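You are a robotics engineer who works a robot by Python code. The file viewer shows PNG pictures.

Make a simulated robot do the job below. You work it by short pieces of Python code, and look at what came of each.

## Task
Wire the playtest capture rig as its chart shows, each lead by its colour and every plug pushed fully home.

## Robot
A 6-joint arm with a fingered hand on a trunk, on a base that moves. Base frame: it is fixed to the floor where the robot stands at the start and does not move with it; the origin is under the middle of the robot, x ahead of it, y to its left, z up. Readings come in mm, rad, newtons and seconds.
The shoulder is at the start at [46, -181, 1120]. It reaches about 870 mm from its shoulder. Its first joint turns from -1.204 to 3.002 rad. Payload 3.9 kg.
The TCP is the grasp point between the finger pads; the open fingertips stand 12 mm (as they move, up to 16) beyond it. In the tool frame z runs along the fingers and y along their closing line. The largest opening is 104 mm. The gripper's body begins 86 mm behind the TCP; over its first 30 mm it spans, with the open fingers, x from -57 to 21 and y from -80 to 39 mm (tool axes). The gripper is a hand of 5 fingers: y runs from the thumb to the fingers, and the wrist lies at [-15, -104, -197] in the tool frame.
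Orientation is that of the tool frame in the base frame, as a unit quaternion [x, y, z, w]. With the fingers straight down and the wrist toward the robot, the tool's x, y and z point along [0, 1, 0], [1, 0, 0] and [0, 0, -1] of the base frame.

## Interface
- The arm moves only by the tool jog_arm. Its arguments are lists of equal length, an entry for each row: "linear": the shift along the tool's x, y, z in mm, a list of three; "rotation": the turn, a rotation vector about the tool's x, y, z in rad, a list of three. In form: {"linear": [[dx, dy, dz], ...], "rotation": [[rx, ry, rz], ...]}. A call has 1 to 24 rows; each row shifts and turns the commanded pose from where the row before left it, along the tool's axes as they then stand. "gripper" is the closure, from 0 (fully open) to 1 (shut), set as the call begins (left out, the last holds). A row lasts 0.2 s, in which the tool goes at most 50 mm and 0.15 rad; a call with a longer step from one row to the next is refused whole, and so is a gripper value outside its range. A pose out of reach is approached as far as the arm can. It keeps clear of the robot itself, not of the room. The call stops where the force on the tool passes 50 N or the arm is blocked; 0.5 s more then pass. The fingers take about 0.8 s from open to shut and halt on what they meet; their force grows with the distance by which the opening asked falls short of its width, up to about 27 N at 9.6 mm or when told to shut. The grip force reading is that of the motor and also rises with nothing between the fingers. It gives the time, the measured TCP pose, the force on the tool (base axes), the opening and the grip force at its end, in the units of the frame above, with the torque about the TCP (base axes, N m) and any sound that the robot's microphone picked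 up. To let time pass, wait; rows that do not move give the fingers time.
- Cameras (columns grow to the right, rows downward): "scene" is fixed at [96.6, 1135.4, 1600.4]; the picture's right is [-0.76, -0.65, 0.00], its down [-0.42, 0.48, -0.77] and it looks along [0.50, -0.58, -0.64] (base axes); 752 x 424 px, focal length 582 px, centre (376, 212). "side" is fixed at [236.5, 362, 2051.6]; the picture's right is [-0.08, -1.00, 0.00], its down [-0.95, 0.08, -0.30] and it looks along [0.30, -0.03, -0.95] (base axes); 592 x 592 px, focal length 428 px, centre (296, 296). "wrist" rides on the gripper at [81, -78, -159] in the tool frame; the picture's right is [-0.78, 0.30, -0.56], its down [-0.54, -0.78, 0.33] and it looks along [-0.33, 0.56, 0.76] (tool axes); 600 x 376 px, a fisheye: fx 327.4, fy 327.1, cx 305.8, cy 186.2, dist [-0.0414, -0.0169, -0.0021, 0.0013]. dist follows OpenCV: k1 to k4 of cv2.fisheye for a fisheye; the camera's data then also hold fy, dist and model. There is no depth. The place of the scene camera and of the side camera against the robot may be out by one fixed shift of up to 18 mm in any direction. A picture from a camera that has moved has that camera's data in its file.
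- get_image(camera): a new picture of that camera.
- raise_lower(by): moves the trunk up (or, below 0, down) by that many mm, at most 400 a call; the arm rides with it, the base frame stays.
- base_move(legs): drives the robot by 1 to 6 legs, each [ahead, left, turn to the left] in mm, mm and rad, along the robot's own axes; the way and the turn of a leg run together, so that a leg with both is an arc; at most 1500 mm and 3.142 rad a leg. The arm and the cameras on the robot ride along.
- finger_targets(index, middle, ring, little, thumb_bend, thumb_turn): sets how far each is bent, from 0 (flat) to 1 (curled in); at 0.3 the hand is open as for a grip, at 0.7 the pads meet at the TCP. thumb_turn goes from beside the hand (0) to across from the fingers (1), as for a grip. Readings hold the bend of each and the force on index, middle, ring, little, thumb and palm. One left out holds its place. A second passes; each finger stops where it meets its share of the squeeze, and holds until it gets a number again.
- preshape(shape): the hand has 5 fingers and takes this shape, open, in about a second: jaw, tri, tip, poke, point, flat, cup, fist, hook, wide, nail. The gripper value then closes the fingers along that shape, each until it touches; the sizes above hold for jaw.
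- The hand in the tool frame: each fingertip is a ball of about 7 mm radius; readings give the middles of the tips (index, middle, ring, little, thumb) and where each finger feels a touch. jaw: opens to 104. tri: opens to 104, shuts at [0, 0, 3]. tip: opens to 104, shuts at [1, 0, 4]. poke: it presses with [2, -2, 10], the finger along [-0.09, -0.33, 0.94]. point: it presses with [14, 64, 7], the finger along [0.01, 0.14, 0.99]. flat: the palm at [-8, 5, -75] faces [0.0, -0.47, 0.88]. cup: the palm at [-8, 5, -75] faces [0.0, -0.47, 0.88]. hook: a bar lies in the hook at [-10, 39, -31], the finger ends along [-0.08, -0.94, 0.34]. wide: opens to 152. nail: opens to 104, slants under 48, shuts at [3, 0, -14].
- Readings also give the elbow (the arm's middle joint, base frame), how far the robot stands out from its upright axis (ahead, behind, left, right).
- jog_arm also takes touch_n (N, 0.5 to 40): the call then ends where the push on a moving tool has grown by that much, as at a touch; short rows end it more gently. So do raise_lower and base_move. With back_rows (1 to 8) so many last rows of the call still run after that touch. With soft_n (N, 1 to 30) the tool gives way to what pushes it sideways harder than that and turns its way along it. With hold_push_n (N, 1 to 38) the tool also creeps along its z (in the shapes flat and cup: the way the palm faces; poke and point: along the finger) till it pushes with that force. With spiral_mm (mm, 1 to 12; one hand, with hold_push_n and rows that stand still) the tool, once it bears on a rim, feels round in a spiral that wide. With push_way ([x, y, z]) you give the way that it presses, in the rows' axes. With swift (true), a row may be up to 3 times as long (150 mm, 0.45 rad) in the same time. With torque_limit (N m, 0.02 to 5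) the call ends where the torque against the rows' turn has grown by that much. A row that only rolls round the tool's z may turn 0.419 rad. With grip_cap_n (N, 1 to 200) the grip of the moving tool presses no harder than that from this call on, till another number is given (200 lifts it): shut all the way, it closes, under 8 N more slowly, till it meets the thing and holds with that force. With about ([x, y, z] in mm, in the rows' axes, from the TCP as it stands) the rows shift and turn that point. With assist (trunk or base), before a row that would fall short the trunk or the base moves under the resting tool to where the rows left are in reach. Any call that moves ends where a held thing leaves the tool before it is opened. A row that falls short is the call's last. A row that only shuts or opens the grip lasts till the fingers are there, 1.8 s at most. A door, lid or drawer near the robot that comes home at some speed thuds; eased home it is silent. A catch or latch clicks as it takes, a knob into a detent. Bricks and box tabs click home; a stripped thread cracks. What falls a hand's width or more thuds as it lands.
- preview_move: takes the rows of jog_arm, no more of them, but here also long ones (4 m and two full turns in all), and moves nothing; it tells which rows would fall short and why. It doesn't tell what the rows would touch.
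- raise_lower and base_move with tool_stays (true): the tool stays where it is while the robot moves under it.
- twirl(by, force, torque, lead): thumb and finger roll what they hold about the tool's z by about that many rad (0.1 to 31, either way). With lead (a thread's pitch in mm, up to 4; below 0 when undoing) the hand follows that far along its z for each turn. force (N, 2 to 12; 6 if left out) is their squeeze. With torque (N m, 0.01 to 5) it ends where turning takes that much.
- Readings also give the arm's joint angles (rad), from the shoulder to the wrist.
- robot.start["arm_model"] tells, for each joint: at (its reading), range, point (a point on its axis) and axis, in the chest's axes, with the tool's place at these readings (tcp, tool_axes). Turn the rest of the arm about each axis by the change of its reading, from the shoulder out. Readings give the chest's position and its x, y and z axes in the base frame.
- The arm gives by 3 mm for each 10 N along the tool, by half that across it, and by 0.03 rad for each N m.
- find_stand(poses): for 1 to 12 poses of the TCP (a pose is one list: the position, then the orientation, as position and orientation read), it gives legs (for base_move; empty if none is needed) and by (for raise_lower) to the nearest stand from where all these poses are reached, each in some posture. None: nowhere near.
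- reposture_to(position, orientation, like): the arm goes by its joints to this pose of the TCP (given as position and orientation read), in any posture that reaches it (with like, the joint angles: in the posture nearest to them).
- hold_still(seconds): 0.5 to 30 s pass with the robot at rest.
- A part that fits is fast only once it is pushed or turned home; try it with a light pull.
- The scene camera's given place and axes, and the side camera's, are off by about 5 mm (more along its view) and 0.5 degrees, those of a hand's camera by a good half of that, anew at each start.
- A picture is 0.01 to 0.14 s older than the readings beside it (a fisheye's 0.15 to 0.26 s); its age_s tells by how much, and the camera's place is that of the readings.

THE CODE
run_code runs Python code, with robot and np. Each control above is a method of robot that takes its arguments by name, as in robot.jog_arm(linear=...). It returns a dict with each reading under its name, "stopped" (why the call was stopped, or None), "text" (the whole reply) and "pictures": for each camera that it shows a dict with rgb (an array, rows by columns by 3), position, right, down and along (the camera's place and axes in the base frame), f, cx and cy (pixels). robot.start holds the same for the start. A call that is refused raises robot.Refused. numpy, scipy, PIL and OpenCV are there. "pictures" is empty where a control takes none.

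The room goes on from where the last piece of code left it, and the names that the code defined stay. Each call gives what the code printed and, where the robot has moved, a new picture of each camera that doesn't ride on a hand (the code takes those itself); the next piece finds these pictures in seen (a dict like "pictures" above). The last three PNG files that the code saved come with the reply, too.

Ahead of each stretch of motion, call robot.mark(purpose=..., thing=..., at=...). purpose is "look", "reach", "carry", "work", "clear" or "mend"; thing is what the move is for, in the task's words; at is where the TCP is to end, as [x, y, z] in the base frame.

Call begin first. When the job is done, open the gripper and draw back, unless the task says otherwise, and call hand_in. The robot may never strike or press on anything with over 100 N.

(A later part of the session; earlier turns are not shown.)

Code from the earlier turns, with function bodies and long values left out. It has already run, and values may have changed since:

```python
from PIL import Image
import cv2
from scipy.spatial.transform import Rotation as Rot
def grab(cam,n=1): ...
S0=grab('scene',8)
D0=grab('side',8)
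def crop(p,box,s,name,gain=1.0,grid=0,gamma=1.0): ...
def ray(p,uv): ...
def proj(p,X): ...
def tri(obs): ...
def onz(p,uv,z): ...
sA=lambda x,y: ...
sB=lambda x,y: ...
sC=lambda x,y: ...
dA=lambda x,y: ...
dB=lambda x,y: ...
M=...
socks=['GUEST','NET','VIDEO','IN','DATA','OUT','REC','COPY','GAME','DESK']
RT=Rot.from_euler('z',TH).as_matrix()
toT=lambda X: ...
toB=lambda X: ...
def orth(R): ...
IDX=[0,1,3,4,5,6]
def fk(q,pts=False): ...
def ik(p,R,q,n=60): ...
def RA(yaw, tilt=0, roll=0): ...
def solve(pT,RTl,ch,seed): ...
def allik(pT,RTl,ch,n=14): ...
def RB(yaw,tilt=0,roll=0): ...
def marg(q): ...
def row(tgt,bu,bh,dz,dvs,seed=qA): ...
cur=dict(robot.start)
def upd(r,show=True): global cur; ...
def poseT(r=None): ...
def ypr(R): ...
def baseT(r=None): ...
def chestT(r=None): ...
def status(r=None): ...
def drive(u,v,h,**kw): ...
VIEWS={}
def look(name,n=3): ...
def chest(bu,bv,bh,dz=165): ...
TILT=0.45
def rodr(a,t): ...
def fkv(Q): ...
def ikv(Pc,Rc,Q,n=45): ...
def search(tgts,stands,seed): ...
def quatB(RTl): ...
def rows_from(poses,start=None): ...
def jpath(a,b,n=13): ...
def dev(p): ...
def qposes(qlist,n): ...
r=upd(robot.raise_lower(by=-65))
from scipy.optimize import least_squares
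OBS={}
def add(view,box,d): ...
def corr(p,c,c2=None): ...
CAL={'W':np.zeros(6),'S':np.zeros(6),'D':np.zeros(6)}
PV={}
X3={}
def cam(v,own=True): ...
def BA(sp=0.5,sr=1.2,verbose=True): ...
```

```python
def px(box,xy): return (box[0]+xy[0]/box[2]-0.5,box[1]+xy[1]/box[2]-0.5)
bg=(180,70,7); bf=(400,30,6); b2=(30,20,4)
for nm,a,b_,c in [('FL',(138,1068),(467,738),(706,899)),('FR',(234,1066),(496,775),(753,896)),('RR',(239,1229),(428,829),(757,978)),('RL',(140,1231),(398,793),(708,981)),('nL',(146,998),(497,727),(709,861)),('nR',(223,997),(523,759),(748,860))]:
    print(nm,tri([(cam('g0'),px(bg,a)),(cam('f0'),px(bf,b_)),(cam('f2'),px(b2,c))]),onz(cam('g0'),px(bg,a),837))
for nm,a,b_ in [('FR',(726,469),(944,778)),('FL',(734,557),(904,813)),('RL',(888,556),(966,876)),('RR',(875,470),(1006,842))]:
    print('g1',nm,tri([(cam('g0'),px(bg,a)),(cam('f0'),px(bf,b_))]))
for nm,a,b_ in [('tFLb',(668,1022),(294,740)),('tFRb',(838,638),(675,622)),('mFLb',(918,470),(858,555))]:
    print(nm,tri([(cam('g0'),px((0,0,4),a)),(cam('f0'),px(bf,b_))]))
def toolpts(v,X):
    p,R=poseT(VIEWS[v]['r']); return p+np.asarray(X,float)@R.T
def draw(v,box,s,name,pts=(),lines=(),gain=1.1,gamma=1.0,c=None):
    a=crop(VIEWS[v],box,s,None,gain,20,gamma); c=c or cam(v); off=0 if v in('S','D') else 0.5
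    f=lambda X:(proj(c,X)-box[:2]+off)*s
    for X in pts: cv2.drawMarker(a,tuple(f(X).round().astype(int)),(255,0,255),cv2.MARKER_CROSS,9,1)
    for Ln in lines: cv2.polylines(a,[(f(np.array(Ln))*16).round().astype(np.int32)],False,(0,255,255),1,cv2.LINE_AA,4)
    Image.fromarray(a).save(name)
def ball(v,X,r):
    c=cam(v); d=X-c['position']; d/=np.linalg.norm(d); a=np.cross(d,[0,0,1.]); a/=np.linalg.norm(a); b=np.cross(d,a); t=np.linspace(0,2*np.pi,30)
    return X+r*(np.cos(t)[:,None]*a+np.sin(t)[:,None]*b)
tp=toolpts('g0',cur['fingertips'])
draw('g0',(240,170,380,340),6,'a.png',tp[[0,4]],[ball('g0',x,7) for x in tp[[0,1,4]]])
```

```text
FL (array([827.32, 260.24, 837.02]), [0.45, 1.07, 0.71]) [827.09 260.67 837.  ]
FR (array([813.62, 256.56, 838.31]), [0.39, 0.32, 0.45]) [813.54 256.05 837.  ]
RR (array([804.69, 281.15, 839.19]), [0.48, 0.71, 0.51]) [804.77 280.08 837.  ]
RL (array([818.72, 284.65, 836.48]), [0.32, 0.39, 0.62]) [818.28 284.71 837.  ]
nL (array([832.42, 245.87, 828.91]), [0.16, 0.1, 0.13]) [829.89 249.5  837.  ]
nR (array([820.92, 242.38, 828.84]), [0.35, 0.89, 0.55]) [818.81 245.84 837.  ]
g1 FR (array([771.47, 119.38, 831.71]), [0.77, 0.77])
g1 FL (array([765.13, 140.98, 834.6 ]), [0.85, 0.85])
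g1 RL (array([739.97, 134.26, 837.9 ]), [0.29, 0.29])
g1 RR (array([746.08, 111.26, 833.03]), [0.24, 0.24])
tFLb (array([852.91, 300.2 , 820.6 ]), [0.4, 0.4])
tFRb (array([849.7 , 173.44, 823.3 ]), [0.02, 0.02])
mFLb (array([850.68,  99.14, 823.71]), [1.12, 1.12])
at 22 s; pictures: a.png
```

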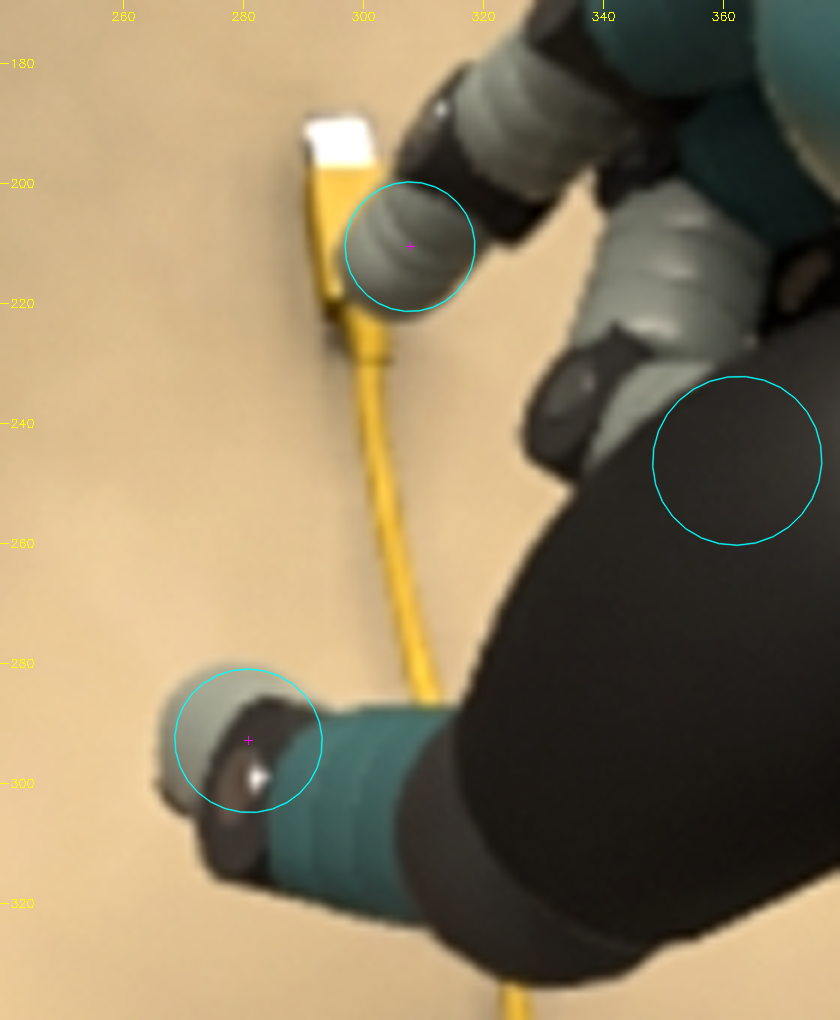

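```python
def camtool(v):
    c=dict(cam(v,False)); p,R=poseT(VIEWS[v]['r'])
    c['position']=R.T@(c['position']-p)
    for k in('right','down','along'): c[k]=R.T@c[k]
    return c
ct=camtool('g0'); print(ct['position'])
def onx(uv,x=0):
    o,d=ray(ct,uv); t=(x-o[0])/d[0]; return o+d*t,t/327
for nm,uv in [('IP',(286,303)),('mid',(300,305)),('MCP',(330,308)),('then',(360,280)),('base',(385,260)),('iDIP',(319,196)),('iPIP',(343,171)),('iMCP',(385,160))]: print(nm,onx(uv))
HAND=[((0,-28,3),8),((0,-37,-14),10),((0,-42,-30),10),((-2,-46,-50),13),((-5,-45,-75),19),((-10,-62,-100),22),((0,28,4),8),((2,42,-14),9),((5,47,-40),10),((8,30,-75),14),((-10,30,-25),10),((-28,30,-30),10),((-45,25,-40),10),((81,-78,-159),28),((-15,-104,-197),55)]
BOX=[((849,953),(800,956),905),((849,995),(542,768),914),((849,953),(332,509),902),((849,995),(173,300),922),((849,953),(-55,100),902)]
def clear(p,R,HAND=HAND):
    best=(1e9,None)
    for c,r in HAND:
        X=p+R@np.array(c,float)
        bs=[(np.array([u[0],v[0],800]),np.array([u[1],v[1],z])) for u,v,z in BOX]+[(np.array([910,-123,940]),np.array([935,172,1135])),(np.array([1005,259,950]),np.array([1020,765,1290]))]
        for j,(lo,hi) in enumerate(bs):
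            d=np.linalg.norm(np.maximum(0,np.maximum(lo-X,X-hi)))-r
            if d<best[0]: best=(round(float(d),1),c,j)
    return best
for yaw in [-35,-40,-47,-55]:
    y=np.radians(yaw); p=np.array([830,284,833.])-27*np.array([-np.sin(y),np.cos(y),0]); R=RA(y,TILT)
    q,e=solve(p,R,chestT(),np.array(cur['joint angles'])); pc,Rc,o,a=fk(q,True); ch=chestT()
    print(yaw,p,clear(p,R),clear(p+[0,0,40],R),q[IDX],round(e,1),'elbow',ch[0]+ch[1]@o[2])
```

```text
[  80.76  -77.45 -160.61]
IP (array([  0.  , -36.44,  -8.05]), np.float64(0.5425639769216739))
mid (array([  0.  , -38.26, -22.75]), np.float64(0.5030697548914476))
MCP (array([  0.  , -41.04, -47.94]), np.float64(0.43828100346157467))
then (array([  0.  , -29.48, -63.  ]), np.float64(0.4142528867036731))
base (array([  0.  , -22.65, -75.29]), np.float64(0.39641268024922427))
iDIP (array([ 0.  , 37.09, -4.43]), np.float64(0.6416991335404365))
iPIP (array([  0.  ,  48.48, -24.53]), np.float64(0.6184427266089005))
iMCP (array([  0.  ,  37.31, -62.7 ]), np.float64(0.5232605823127663))
-35 [814.51 261.88 833.  ] (8.3, (0, -37, -14), 3) (8.3, (0, -37, -14), 3) [ 0.99  0.13  0.39 -0.69 -1.45  2.45] 0.0 elbow [ 496.15  458.55 1060.62]
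-40 [812.64 263.32 833.  ] (7.2, (0, -37, -14), 3) (7.2, (0, -37, -14), 3) [ 1.15  0.13  0.06 -0.71 -1.38  2.62] 0.8 elbow [ 519.82  463.27 1109.57]
-47 [810.25 265.59 833.  ] (5.8, (0, -37, -14), 3) (5.8, (0, -37, -14), 3) [ 1.14  0.12  0.11 -0.67 -1.46  2.69] 78.5 elbow [ 518.52  464.96 1106.08]
-55 [807.88 268.51 833.  ] (4.3, (0, -37, -14), 3) (4.3, (0, -37, -14), 3) [ 1.07  0.12  0.28 -0.62 -1.6   2.73] 22.9 elbow [ 508.14  465.5  1082.51]
at 22 s; pictures: none, as the robot has not moved
```

```python
from scipy.spatial.transform import Slerp
from scipy.interpolate import CubicSpline, PchipInterpolator
def path(wps,step=32,rstep=0.12,start=None,ease=True):
    # wps: list of (p,(yaw,tilt,roll)); smooth curve through them from the present pose
    p,R=start if start is not None else poseT()
    K=np.array([np.r_[p,ypr(R)]]+[np.r_[w[0],(list(w[1])+[TILT,0][len(w[1])-1:])] for w in wps],float)
    d=np.maximum(np.linalg.norm(np.diff(K[:,:3],axis=0),axis=1)/step,np.linalg.norm(np.diff(K[:,3:],axis=0),axis=1)/rstep)+1e-6
    t=np.r_[0,np.cumsum(d)]; f=PchipInterpolator(t,K) if len(K)>2 else (lambda x:K[0]+(K[1]-K[0])*(np.asarray(x)[:,None]/t[-1]))
    tt=np.linspace(0,t[-1],400); Z=f(tt)
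    ds=np.maximum(np.linalg.norm(np.diff(Z[:,:3],axis=0),axis=1)/step,np.linalg.norm(np.diff(Z[:,3:],axis=0),axis=1)/rstep)+1e-9; s=np.r_[0,np.cumsum(ds)]
    n=max(1,int(np.ceil(s[-1]-1e-3))); w=np.ones(n)
    if ease and n>=3: w=np.r_[0.5,np.ones(n-1),0.5]
    si=np.cumsum(w)/w.sum()*s[-1]; Z=f(np.interp(si,s,tt))
    return [(z[:3],RA(*z[3:])) for z in Z]
def check(ps,ch=None,q=None,show=True):
    ch=ch or chestT(); q=np.array(cur['joint angles']) if q is None else q; mm=9;em=0;cl=(1e9,);ez=1e9;q4=9;er=1e9
    for p,R in ps:
        q,e=solve(p,R,ch,q); m=marg(q)
        if m.min()<mm: mm=m.min(); jm=IDX[m.argmin()]+1
        em=max(em,e); c=clear(p,R); cl=c if c[0]<cl[0] else cl; o=fk(q,True)[2]; el=ch[0]+ch[1]@o[2]; ez=min(ez,el[2]); q4=min(q4,q[3]); er=min(er,np.linalg.norm((el-ch[0])[:2]))
    if show: print('check n',len(ps),'err %.1f margin %.2f (j%d) q4 %.2f elbow z %.0f r %.0f'%(em,mm,jm,q4,ez,er),'clear',cl)
    return em,mm,cl[0],q
def go(wps,step=32,rstep=0.12,minclear=2,dry=False,ease=True,**kw):
    ps=path(wps,step,rstep,ease=ease); em,mm,cl,q=check(ps)
    if dry: return ps
    assert em<3 and cl>minclear,'path fails the check'
    L,Rv=rows_from(ps)
    for i in range(0,len(L),24):
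        r=upd(robot.jog_arm(linear=L[i:i+24],rotation=Rv[i:i+24],**kw))
        if r['stopped']: break
    extra=[l for l in r['text'].split('\n') if not any(l.startswith(k) for k in ('time_s','position','orientation','wrist_force','torque','width','finger_force','shape','bend','finger forces','fingertips','joint','elbow','trunk','robot x','stands','chest'))]
    if extra: print(extra)
    return r
D2R=np.pi/180
robot.mark(purpose='reach',thing='yellow lead plug',at=toB([805,265,875]).tolist())
drive(222,650,0.1); look('g1')
go([((803,264,878),(-45*D2R,))],gripper=0.63)
look('g2'); print(cur['fingertips'])
crop(VIEWS['g2'],(0,0,400,376),3.5,'a.png',1.2,20)
```

```text
t 24.0 stop None | pT [778.83 310.76 957.2 ] yaw/tilt/roll [-5.88 25.58  0.17] | F [0.38 0.33 0.2 ] w 38.9 ff 0.1 | q [ 0.52  0.14  1.68 -0.6  -1.8   1.62] base [218.61 652.71   0.1 ]
check n 7 err 0.0 margin 0.17 (j6) q4 0.93 elbow z 953 r 313 clear (14.1, (0, -37, -14), 3)
t 25.9 stop None | pT [803.09 263.67 879.2 ] yaw/tilt/roll [-45.08  25.82  -0.14] | F [ 0.08 -0.12  0.1 ] w 38.5 ff 0.0 | q [ 0.78  0.14  0.94 -0.67 -1.84  2.37] base [218.49 652.63   0.1 ]
[[-0.4, 27.3, 3.9], [-9.2, -4.7, -47.1], [-25.0, -6.8, -54.8], [-35.6, -8.3, -61.5], [-0.3, -27.3, 2.6]]
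at 26 s; pictures: scene, side, a.png
```

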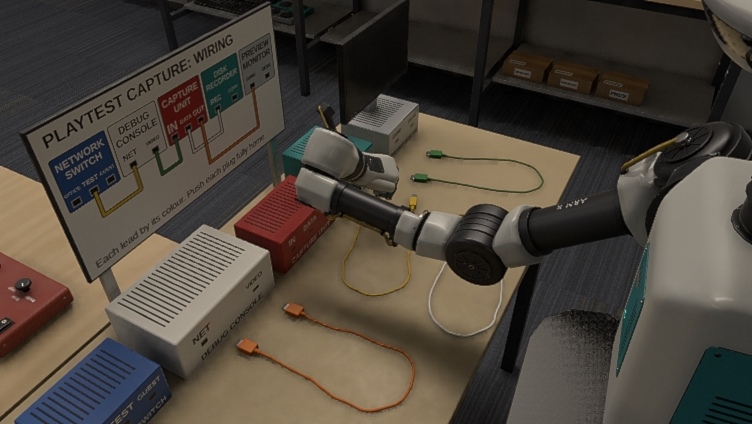

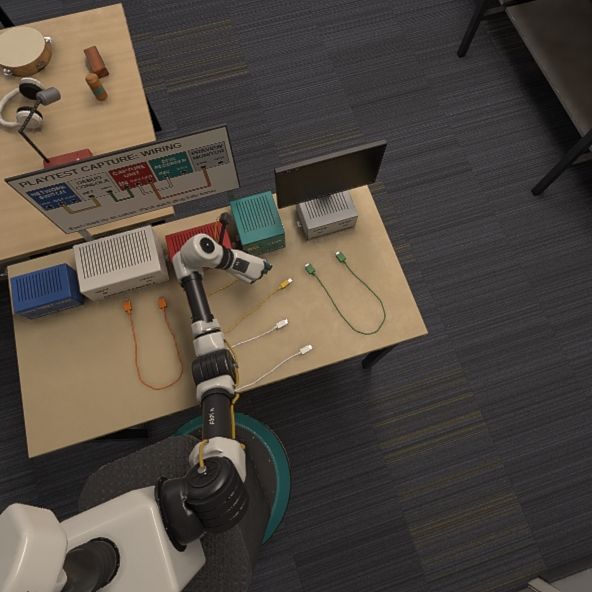

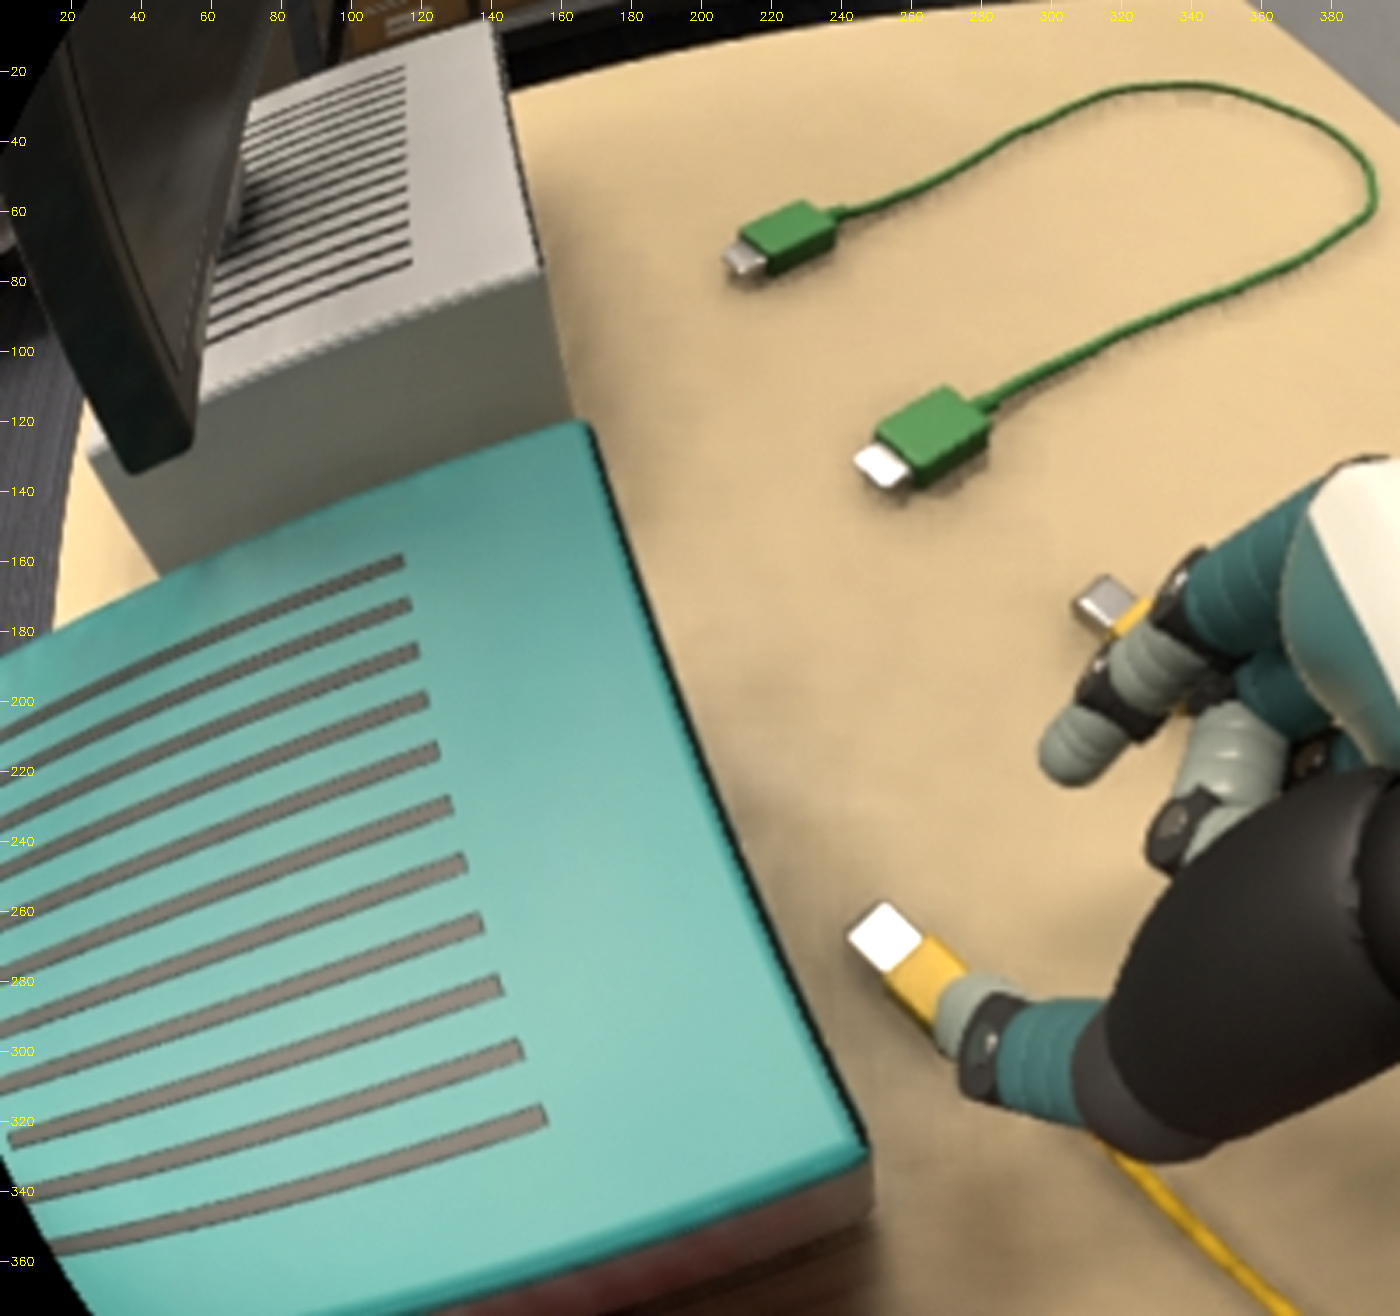

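```python
add('g2',(0,0,3.5),dict(tRF=(403,560),tLF=(546,1114),mLF=(412,262),mRF=(404,68),ynL=(848,937),ynR=(884,902),yFL=(886,975),yFR=(929,934),g1FR=(875,427),g1RR=(944,386),g1RL=(990,420),g1FL=(918,462),g2RR=(802,201),g2FR=(741,231),g2RL=(838,225)))
add('g0',bg,dict(ynL=(146,998),ynR=(223,997),yFL=(138,1068),yFR=(234,1066),yRR=(239,1229),yRL=(140,1231),g1FR=(726,469),g1FL=(734,557),g1RL=(888,556),g1RR=(875,470),g2FR=(801,115),g2RR=(929,119),g2RL=(941,178)))
add('f0',bf,dict(ynL=(497,727),ynR=(523,755),yFL=(467,738),yFR=(496,775),yRR=(428,829),yRL=(398,793),g1FR=(944,778),g1FL=(904,813),g1RL=(966,876),g1RR=(1006,842)))
add('f2',b2,dict(ynL=(709,861),ynR=(748,860),yFL=(706,899),yFR=(753,896),yRR=(757,978),yRL=(708,981)))
crop(VIEWS['g1'],(60,0,400,376),3.5,'a.png',1.2,20)
BA()
print({k:v.round(1).tolist() for k,v in X3.items() if k[0] in 'yg'})
```

```text
W [ 2.76 -1.93 -0.34 -1.05  5.33  9.83] +- [0.96 0.92 1.06 1.44 1.92 2.17]
S [-6.11 -0.98  1.07 -4.9  -1.49  1.67] D [-2.6  -9.96  7.83 -3.9  -0.93  3.85]
f0 rms 0.43 worst g1FL 1.1 [ 0.03  0.11 -0.06 -0.59  0.61 -0.09]
f2 rms 0.39 worst yFL 0.75 [ 0.04 -0.29  0.46 -0.24  0.85  1.19]
g0 rms 0.4 worst COPY 1.01 [-0.46 -0.29  0.16  1.12 -0.69  0.02]
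g2 rms 0.52 worst g1FL 1.72 [ 0.51  0.38 -0.25 -0.64 -0.15 -0.24]
v0 rms 0.36 worst rLB 0.72 [-0.03  0.03 -0.31  0.29 -0.3  -0.31]
S rms 0.2 worst mLF 0.59 
D rms 0.3 worst DATA 0.74 
COPY [849.08 203.71 861.59] [1.11 1.2  1.99]
DATA [849.3  421.25 863.71] [1.18 0.75 1.85]
DESK [847.86 -18.74 862.26] [1.5  2.27 2.17]
GAME [847.17  62.26 863.46] [1.15 1.78 1.9 ]
GUEST [850.35 828.92 865.87] [1.93 2.21 2.29]
IN [850.11 478.49 863.23] [1.49 0.97 2.11]
NET [850.1  719.79 865.38] [1.72 1.72 2.14]
OFFICE [851.31 928.64 865.24] [2.57 3.49 3.39]
OUT [849.51 363.12 862.78] [1.14 0.7  1.88]
REC [848.71 268.68 863.5 ] [1.11 0.92 1.98]
TEST [850.54 878.18 865.58] [2.51 3.25 3.41]
VIDEO [849.59 590.4  864.45] [1.52 1.2  2.04]
table_FR [ 465.39 -147.38  817.08] [1.76 2.97 3.42]
{'g1FL': [765.4, 137.0, 832.6], 'g1FR': [770.9, 119.4, 833.1], 'g1RL': [740.4, 129.2, 833.6], 'g1RR': [745.9, 109.9, 831.9], 'g2FR': [779.7, 22.7, 836.2], 'g2RL': [748.7, 29.8, 834.7], 'g2RR': [754.5, 9.9, 833.1], 'yFL': [828.0, 258.3, 834.6], 'yFR': [815.4, 252.9, 831.6], 'yRL': [818.9, 283.7, 835.7], 'yRR': [804.9, 279.9, 838.1], 'ynL': [831.3, 246.4, 831.7], 'ynR': [820.8, 241.8, 829.9]}
at 26 s; pictures: a.png
```

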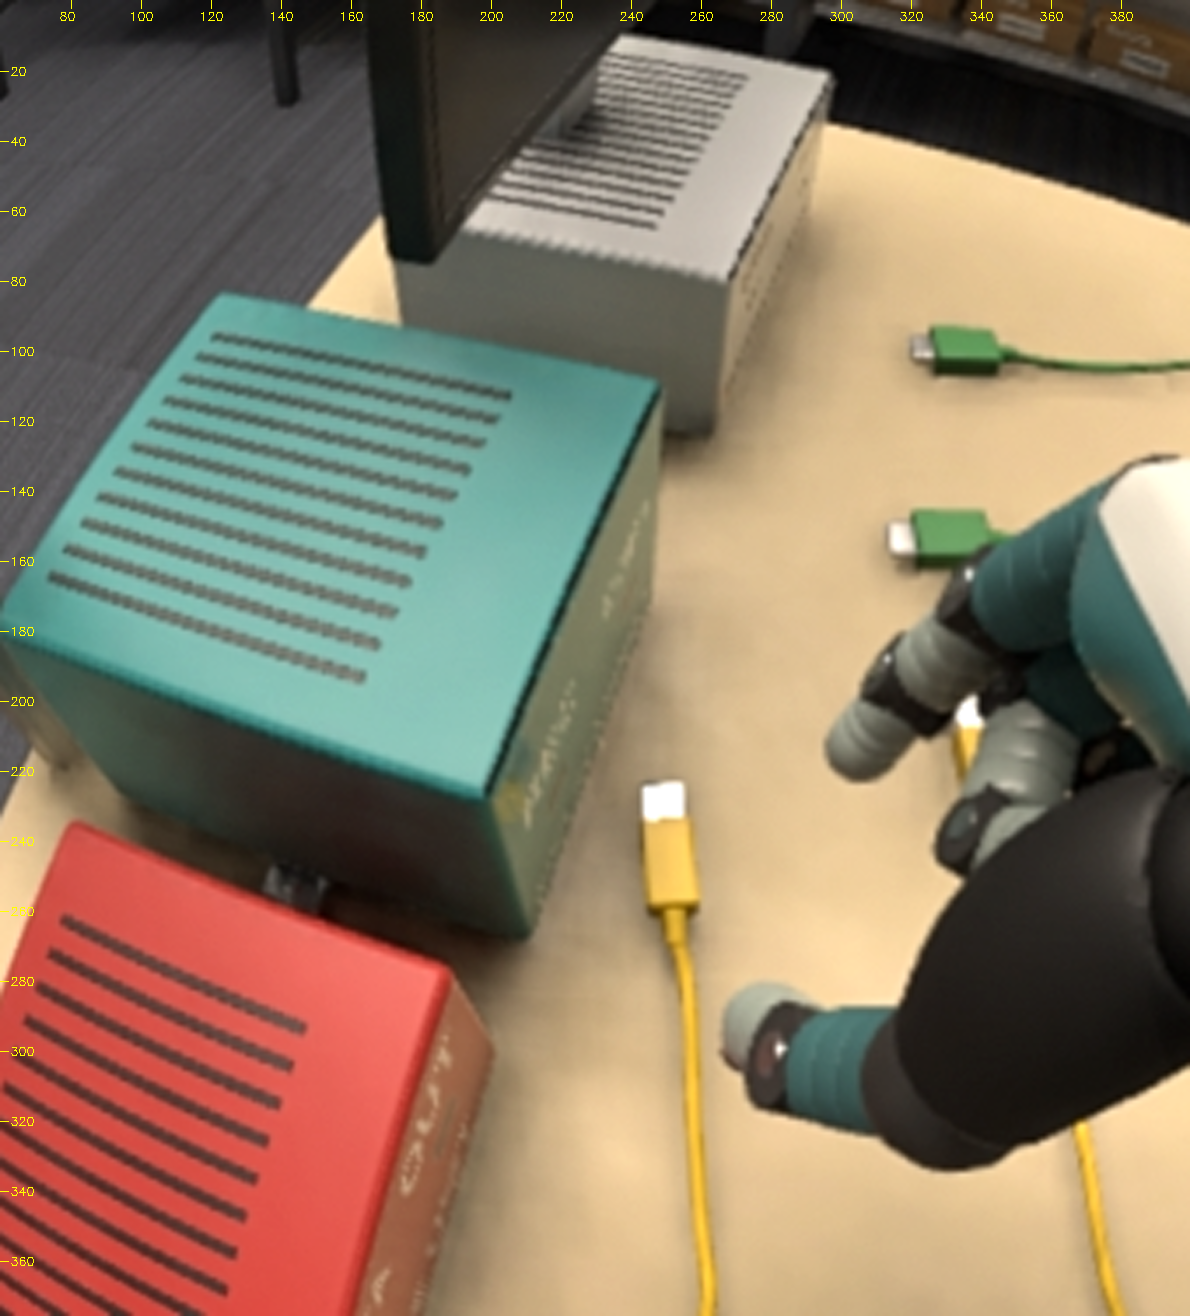

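```python
add('g1',(60,0,3.5),dict(tRB=(213,336),tRF=(512,395),tLB=(49,575),tLF=(365,678),mLF=(657,226),mRF=(747,78),rRB=(62,919),rRF=(306,1028),ynL=(642,784),ynR=(683,782),yFL=(642,824),yFR=(692,818),yRR=(699,904),yRL=(649,908)))
robot.mark(purpose='reach',thing='yellow lead plug',at=toB([811,263,832]).tolist())
go([((809,263,858),(-45*D2R,)),((811,263,842),(-45*D2R,))],step=14)
go([((811,263,826),(-45*D2R,))],step=2,touch_n=2.0,ease=False)
print(cur['text'])
look('g3'); crop(VIEWS['g3'],(160,140,400,376),5,'a.png',1.2,20)
```

```text
check n 4 err 0.0 margin 0.19 (j6) q4 0.76 elbow z 1009 r 361 clear (6.1, (0, -37, -14), 3)
t 27.2 stop None | pT [810.59 262.84 841.7 ] yaw/tilt/roll [-45.02  25.77  -0.04] | F [-0.6   0.54 -0.1 ] w 38.5 ff 0.0 | q [ 0.8   0.13  0.78 -0.65 -1.74  2.46] base [218.49 652.63   0.1 ]
check n 8 err 0.0 margin 0.29 (j6) q4 0.70 elbow z 1013 r 363 clear (6.1, (0, -37, -14), 3)
t 29.0 stop stopped in row 6: the force on the tool changed by as much as was asked; the commanded pose now lies on the row's line, as far along as the tool got | pT [811.31 262.37 834.3 ] yaw/tilt/roll [-45.02  25.77  -0.04] | F [ 0.11 -0.43 -0.1 ] w 38.5 ff 0.1 | q [ 0.8   0.13  0.75 -0.65 -1.71  2.48] base [218.49 652.63   0.1 ]
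['touch: [[-5.2, 27.9, 11.5], -, -, -, -]', "stopped in row 6: the force on the tool changed by as much as was asked; the commanded pose now lies on the row's line, as far along as the tool got"]
time_s: 29.0
position: [736.2, 430.2, 834.3]
orientation: [0.936, -0.274, 0.214, 0.063]
wrist_force: [0.2, -0.4, -0.1]
torque: [0.01, -0.03, 0.0]
width: 38.5
finger_force: 0.1
shape: tip
bend: [0.54, 0.93, 0.95, 0.96, 0.55, 1.0]
finger forces: [0.5, 0.0, 0.1, 0.0, 0.1, 0.0]
fingertips: [[-0.4, 27.3, 3.9], [-9.2, -4.7, -47.1], [-25.0, -6.8, -54.8], [-35.6, -8.3, -61.5], [-0.3, -27.3, 2.6]]
touch: [[-5.2, 27.9, 11.5], -, -, -, -]
joint angles: [0.803, 0.131, 0.0, 0.75, -0.653, -1.712, 2.48]
elbow: [400.2, 556.8, 1010.3]
joints allow a turn about the tool's z of: [0.524, -5.236]
trunk travel left (down, up): [-333.0, 124.0]
robot x, y, heading: [73.5, 684.3, 0.319]
stands out: [614.0, 315.0, 284.0, 477.0]
chest position: [59.8, 676.0, 1229.9]
chest axes: [[0.95, 0.309, -0.0438], [-0.3092, 0.951, 0.0024], [0.0424, 0.0112, 0.999]]
stopped in row 6: the force on the tool changed by as much as was asked; the commanded pose now lies on the row's line, as far along as the tool got
at 29 s; pictures: scene, side, a.png
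```

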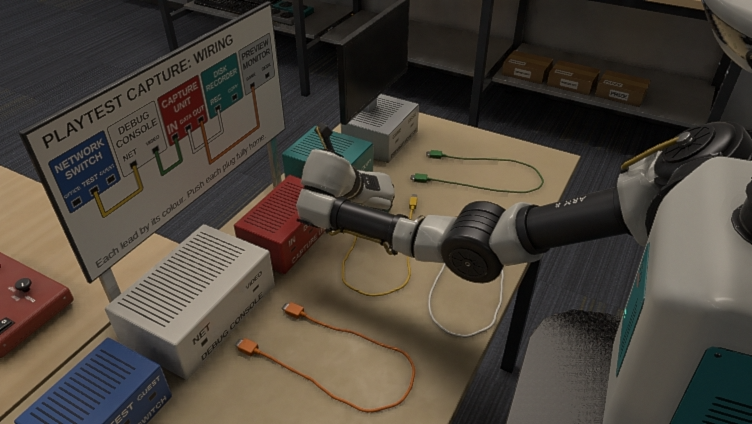

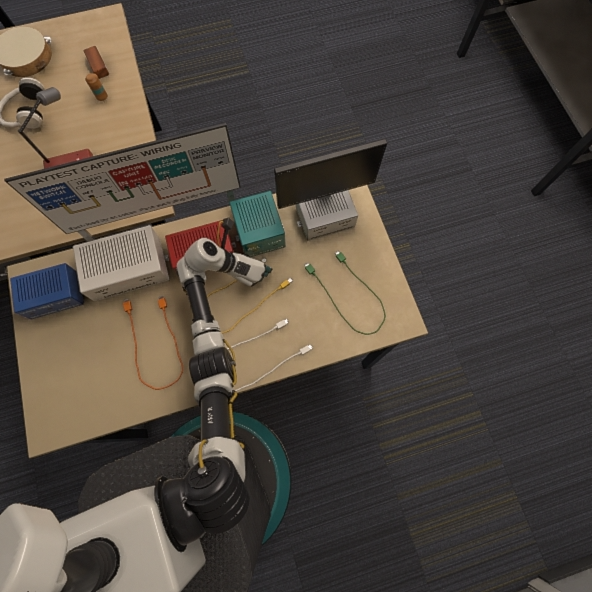

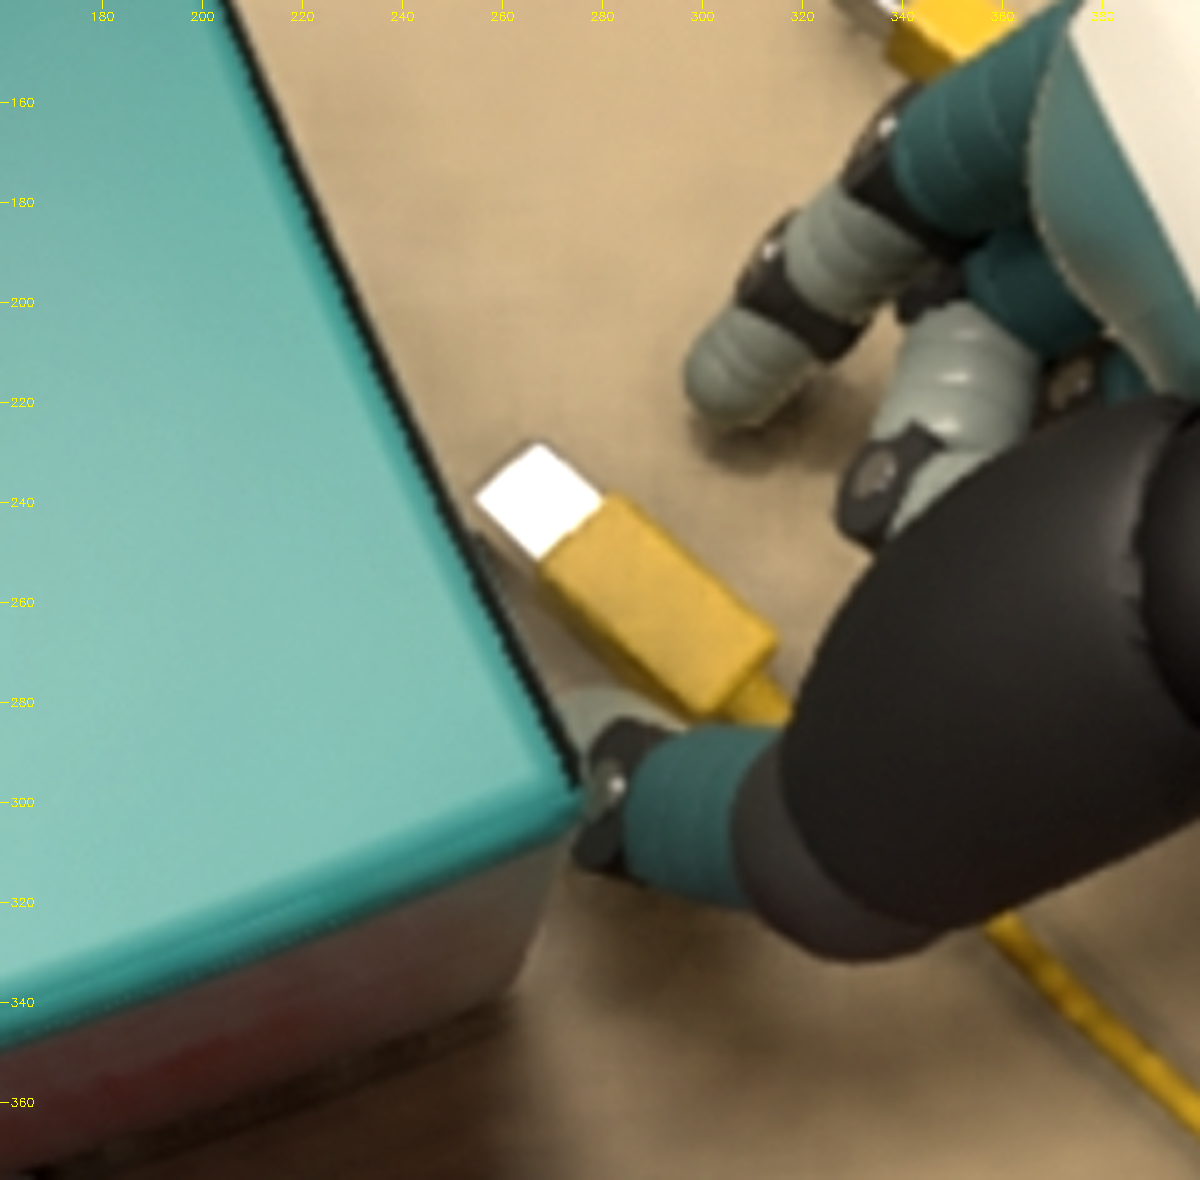

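```python
ZT=821.8
robot.mark(purpose='work',thing='yellow lead plug, drawn away from the recorder',at=toB([794,257,835.5]).tolist())
go([((808,261.5,835.5),(-45*D2R,)),((794,257,835.5),(-45*D2R,))],step=5)
look('g4'); crop(VIEWS['g4'],(200,160,400,340),6,'a.png',1.2,20); print(cur['finger forces'])
```

```text
check n 5 err 0.0 margin 0.26 (j6) q4 0.75 elbow z 996 r 352 clear (7.9, (0, -37, -14), 3)
t 30.4 stop None | pT [792.63 257.98 832.6 ] yaw/tilt/roll [-45.02  25.77  -0.04] | F [-0.03 -0.61  0.2 ] w 37.3 ff 0.0 | q [ 0.72  0.14  0.89 -0.64 -1.76  2.44] base [218.49 652.63   0.1 ]
[0.0, 0.0, 0.0, 0.1, 0.1, 0.0]
at 30 s; pictures: scene, side, a.png
```

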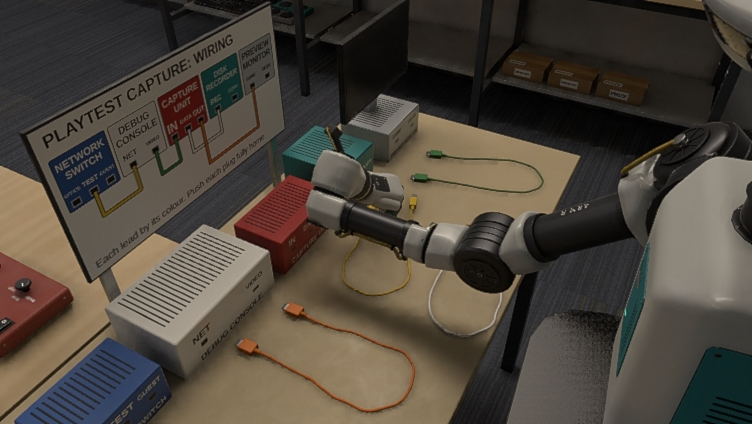

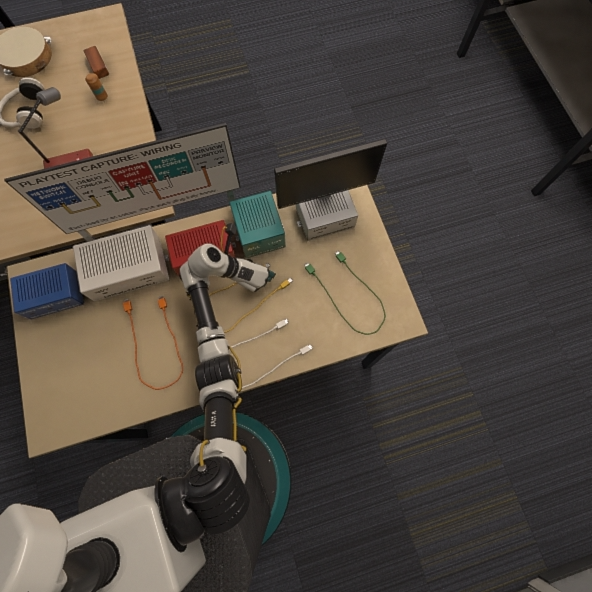

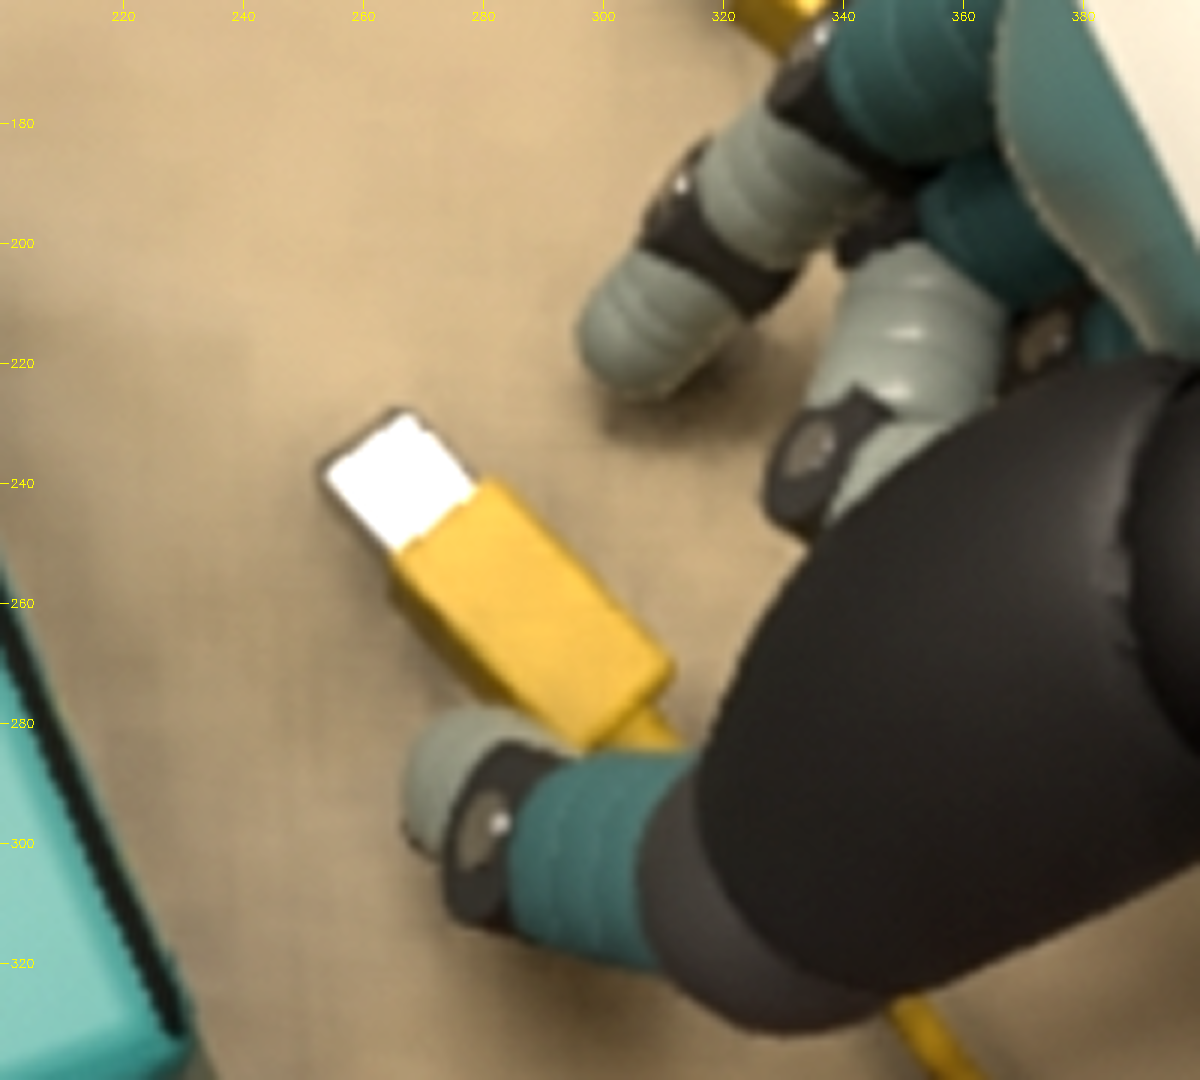

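```python
def plug_top(v,box,pts,z):
    X=np.array([onz(cam(v,False),px(box,p),z) for p in pts]); return X
for v,bx,pts in [('g3',(160,140,5),[(539,562),(617,491),(778,637),(702,714)]),('g4',(200,160,6),[(391,557),(491,478),(676,662),(578,750)])]:
    X=plug_top(v,bx,pts,ZT+13); c=X.mean(0); d=(X[0]+X[1]-X[2]-X[3])/2; print(v,c,np.degrees(np.arctan2(d[1],d[0])),np.linalg.norm(d),np.linalg.norm(X[0]-X[1]),np.linalg.norm(X[2]-X[3]))
HAND=[((0,-28,3),9),((0,-37,-10),9),((0,-39,-25),10),((-2,-42,-48),12),((-5,-35,-70),20),((0,-55,-100),22),((-35,-55,-100),22),((0,28,4),9),((2,38,-6),9),((5,48,-25),10),((8,35,-63),14),((-10,30,-25),10),((-28,30,-30),10),((-45,25,-40),10),((81,-78,-159),28),((-15,-104,-197),55)]
def clear(p,R):
    best=(1e9,None)
    bs=[(np.array([u[0],v[0],800]),np.array([u[1],v[1],z])) for u,v,z in BOX]+[(np.array([910,-123,940]),np.array([935,172,1135])),(np.array([1005,259,950]),np.array([1020,765,1290]))]
    for c,r in HAND:
        X=p+R@np.array(c,float)
        for j,(lo,hi) in enumerate(bs):
            d=np.linalg.norm(np.maximum(0,np.maximum(lo-X,X-hi)))-r
            if d<best[0]: best=(round(float(d),1),c,j)
    return best
for yaw in [-55,-60,-65,-70,-77]:
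  for du in [0,-20]:
    p=np.array([c[0]+du,c[1]+3,833.5]); R=RA(yaw*D2R,TILT); q,e=solve(p,R,chestT(),np.array(cur['joint angles'])); print(yaw,du,clear(p,R),q[IDX],round(e,1))
L,Rv=rows_from([(np.array([c[0],c[1]+3,833.5]),RA(-70*D2R,TILT))]); print(robot.preview_move(linear=L,rotation=Rv)['text'])
```

```text
g3 [818.91 270.34 834.8 ] -70.24544289967348 25.81143835365525 13.148947525870042 13.205580292763504
g4 [801.4  264.05 834.8 ] -73.08699430246155 25.867798009932546 13.110091798356326 13.24301406290297
-55 0 (10.8, (0, -37, -10), 3) [ 0.89  0.12  0.58 -0.62 -1.76  2.66] 0.0
-55 -20 (30.1, (0, -55, -100), 2) [ 0.79  0.13  0.78 -0.61 -1.84  2.61] 0.0
-60 0 (8.6, (0, -55, -100), 2) [ 0.99  0.12  0.41 -0.59 -1.75  2.76] 0.0
-60 -20 (24.9, (0, -55, -100), 2) [ 0.85  0.13  0.67 -0.59 -1.85  2.7 ] 0.0
-65 0 (5.0, (0, -55, -100), 2) [ 1.15  0.13  0.08 -0.57 -1.65  2.92] 1.7
-65 -20 (20.1, (0, -55, -100), 2) [ 0.92  0.13  0.53 -0.56 -1.85  2.8 ] 0.0
-70 0 (0.5, (-35, -55, -100), 2) [ 1.19  0.13  0.03 -0.53 -1.67  2.98] 12.0
-70 -20 (15.9, (0, -55, -100), 2) [ 1.03  0.13  0.33 -0.52 -1.82  2.91] 0.0
-77 0 (-9.4, (-35, -55, -100), 2) [ 1.2   0.14  0.03 -0.47 -1.72  3.  ] 25.0
-77 -20 (9.5, (-35, -55, -100), 2) [ 1.19  0.14  0.03 -0.47 -1.73  3.  ] 9.7
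would fall short: row 1 (row 1: joint 3 at its end (1 is at the shoulder); short by 3.0 mm and 0.07 rad; the last pose is in reach with the trunk moved by -50.0 mm; with assist the robot looks for a place from which the rows are in reach)
fingertips at the last pose, as now bent (base frame): [[706.0, 417.0, 831.0], [715.0, 459.0, 873.0], [708.0, 475.0, 874.0], [702.0, 487.0, 875.0], [750.0, 446.0, 832.0]]
at 30 s; pictures: scene, side
```

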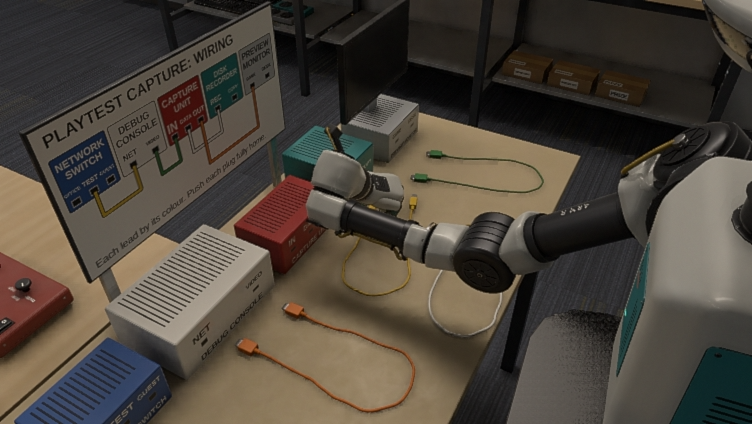

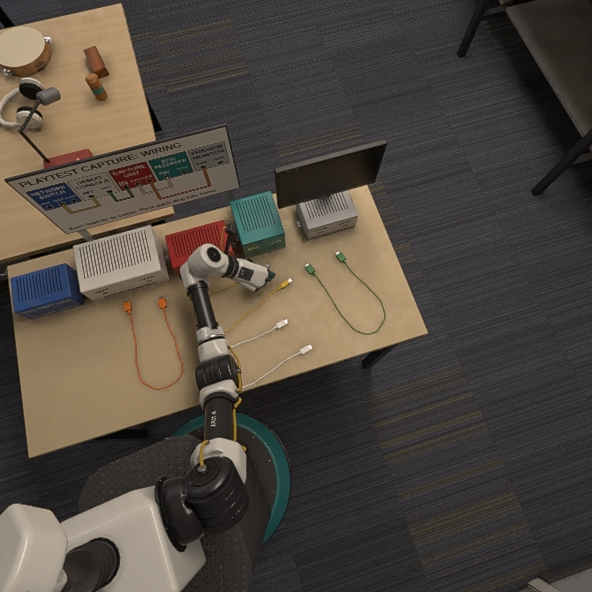

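```python
robot.mark(purpose='reach',thing='yellow lead plug',at=toB([799.4,267.5,833]).tolist())
z=poseT()[0][2]
go([((799.6,267.3,z),(-60*D2R,))],step=5,rstep=0.07)
look('g5')
def still(n,**kw):
    r=upd(robot.jog_arm(linear=[[0,0,0]]*n,rotation=[[0,0,0]]*n,**kw)); print(r['finger forces'],r['fingertips'][0],r['fingertips'][4],[l for l in r['text'].split('\n') if l.startswith(('touch','sound','heard'))]); return r
still(2,gripper=1.0)
look('g6'); crop(VIEWS['g5'],(200,160,400,340),5,'a.png',1.2,20); crop(VIEWS['g6'],(220,180,360,320),8,'b.png',1.1,20)
```

```text
check n 5 err 0.0 margin 0.23 (j6) q4 0.44 elbow z 1000 r 355 clear (9.3, (0, -55, -100), 2)
t 31.7 stop None | pT [800.58 267.6  834.3 ] yaw/tilt/roll [-59.86  25.74   0.34] | F [-0.54  0.32  0.3 ] w 37.3 ff 0.1 | q [ 0.95  0.12  0.49 -0.59 -1.78  2.74] base [218.49 652.63   0.1 ]
t 33.7 stop None | pT [800.5  267.72 834.4 ] yaw/tilt/roll [-59.75  25.75   0.32] | F [-0.39  1.01  0.8 ] w 7.4 ff 27.2 | q [ 0.95  0.12  0.49 -0.59 -1.78  2.74] base [218.49 652.63   0.1 ]
[25.6, 0.0, 0.0, 0.0, 25.7, 0.0] [2.2, 8.5, 4.2] [-3.5, -14.9, 1.7] ['touch: [[1.1, 5.0, 3.9], -, -, -, [-2.7, -10.1, 2.1]]']
at 34 s; pictures: scene, side, a.png, b.png
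```

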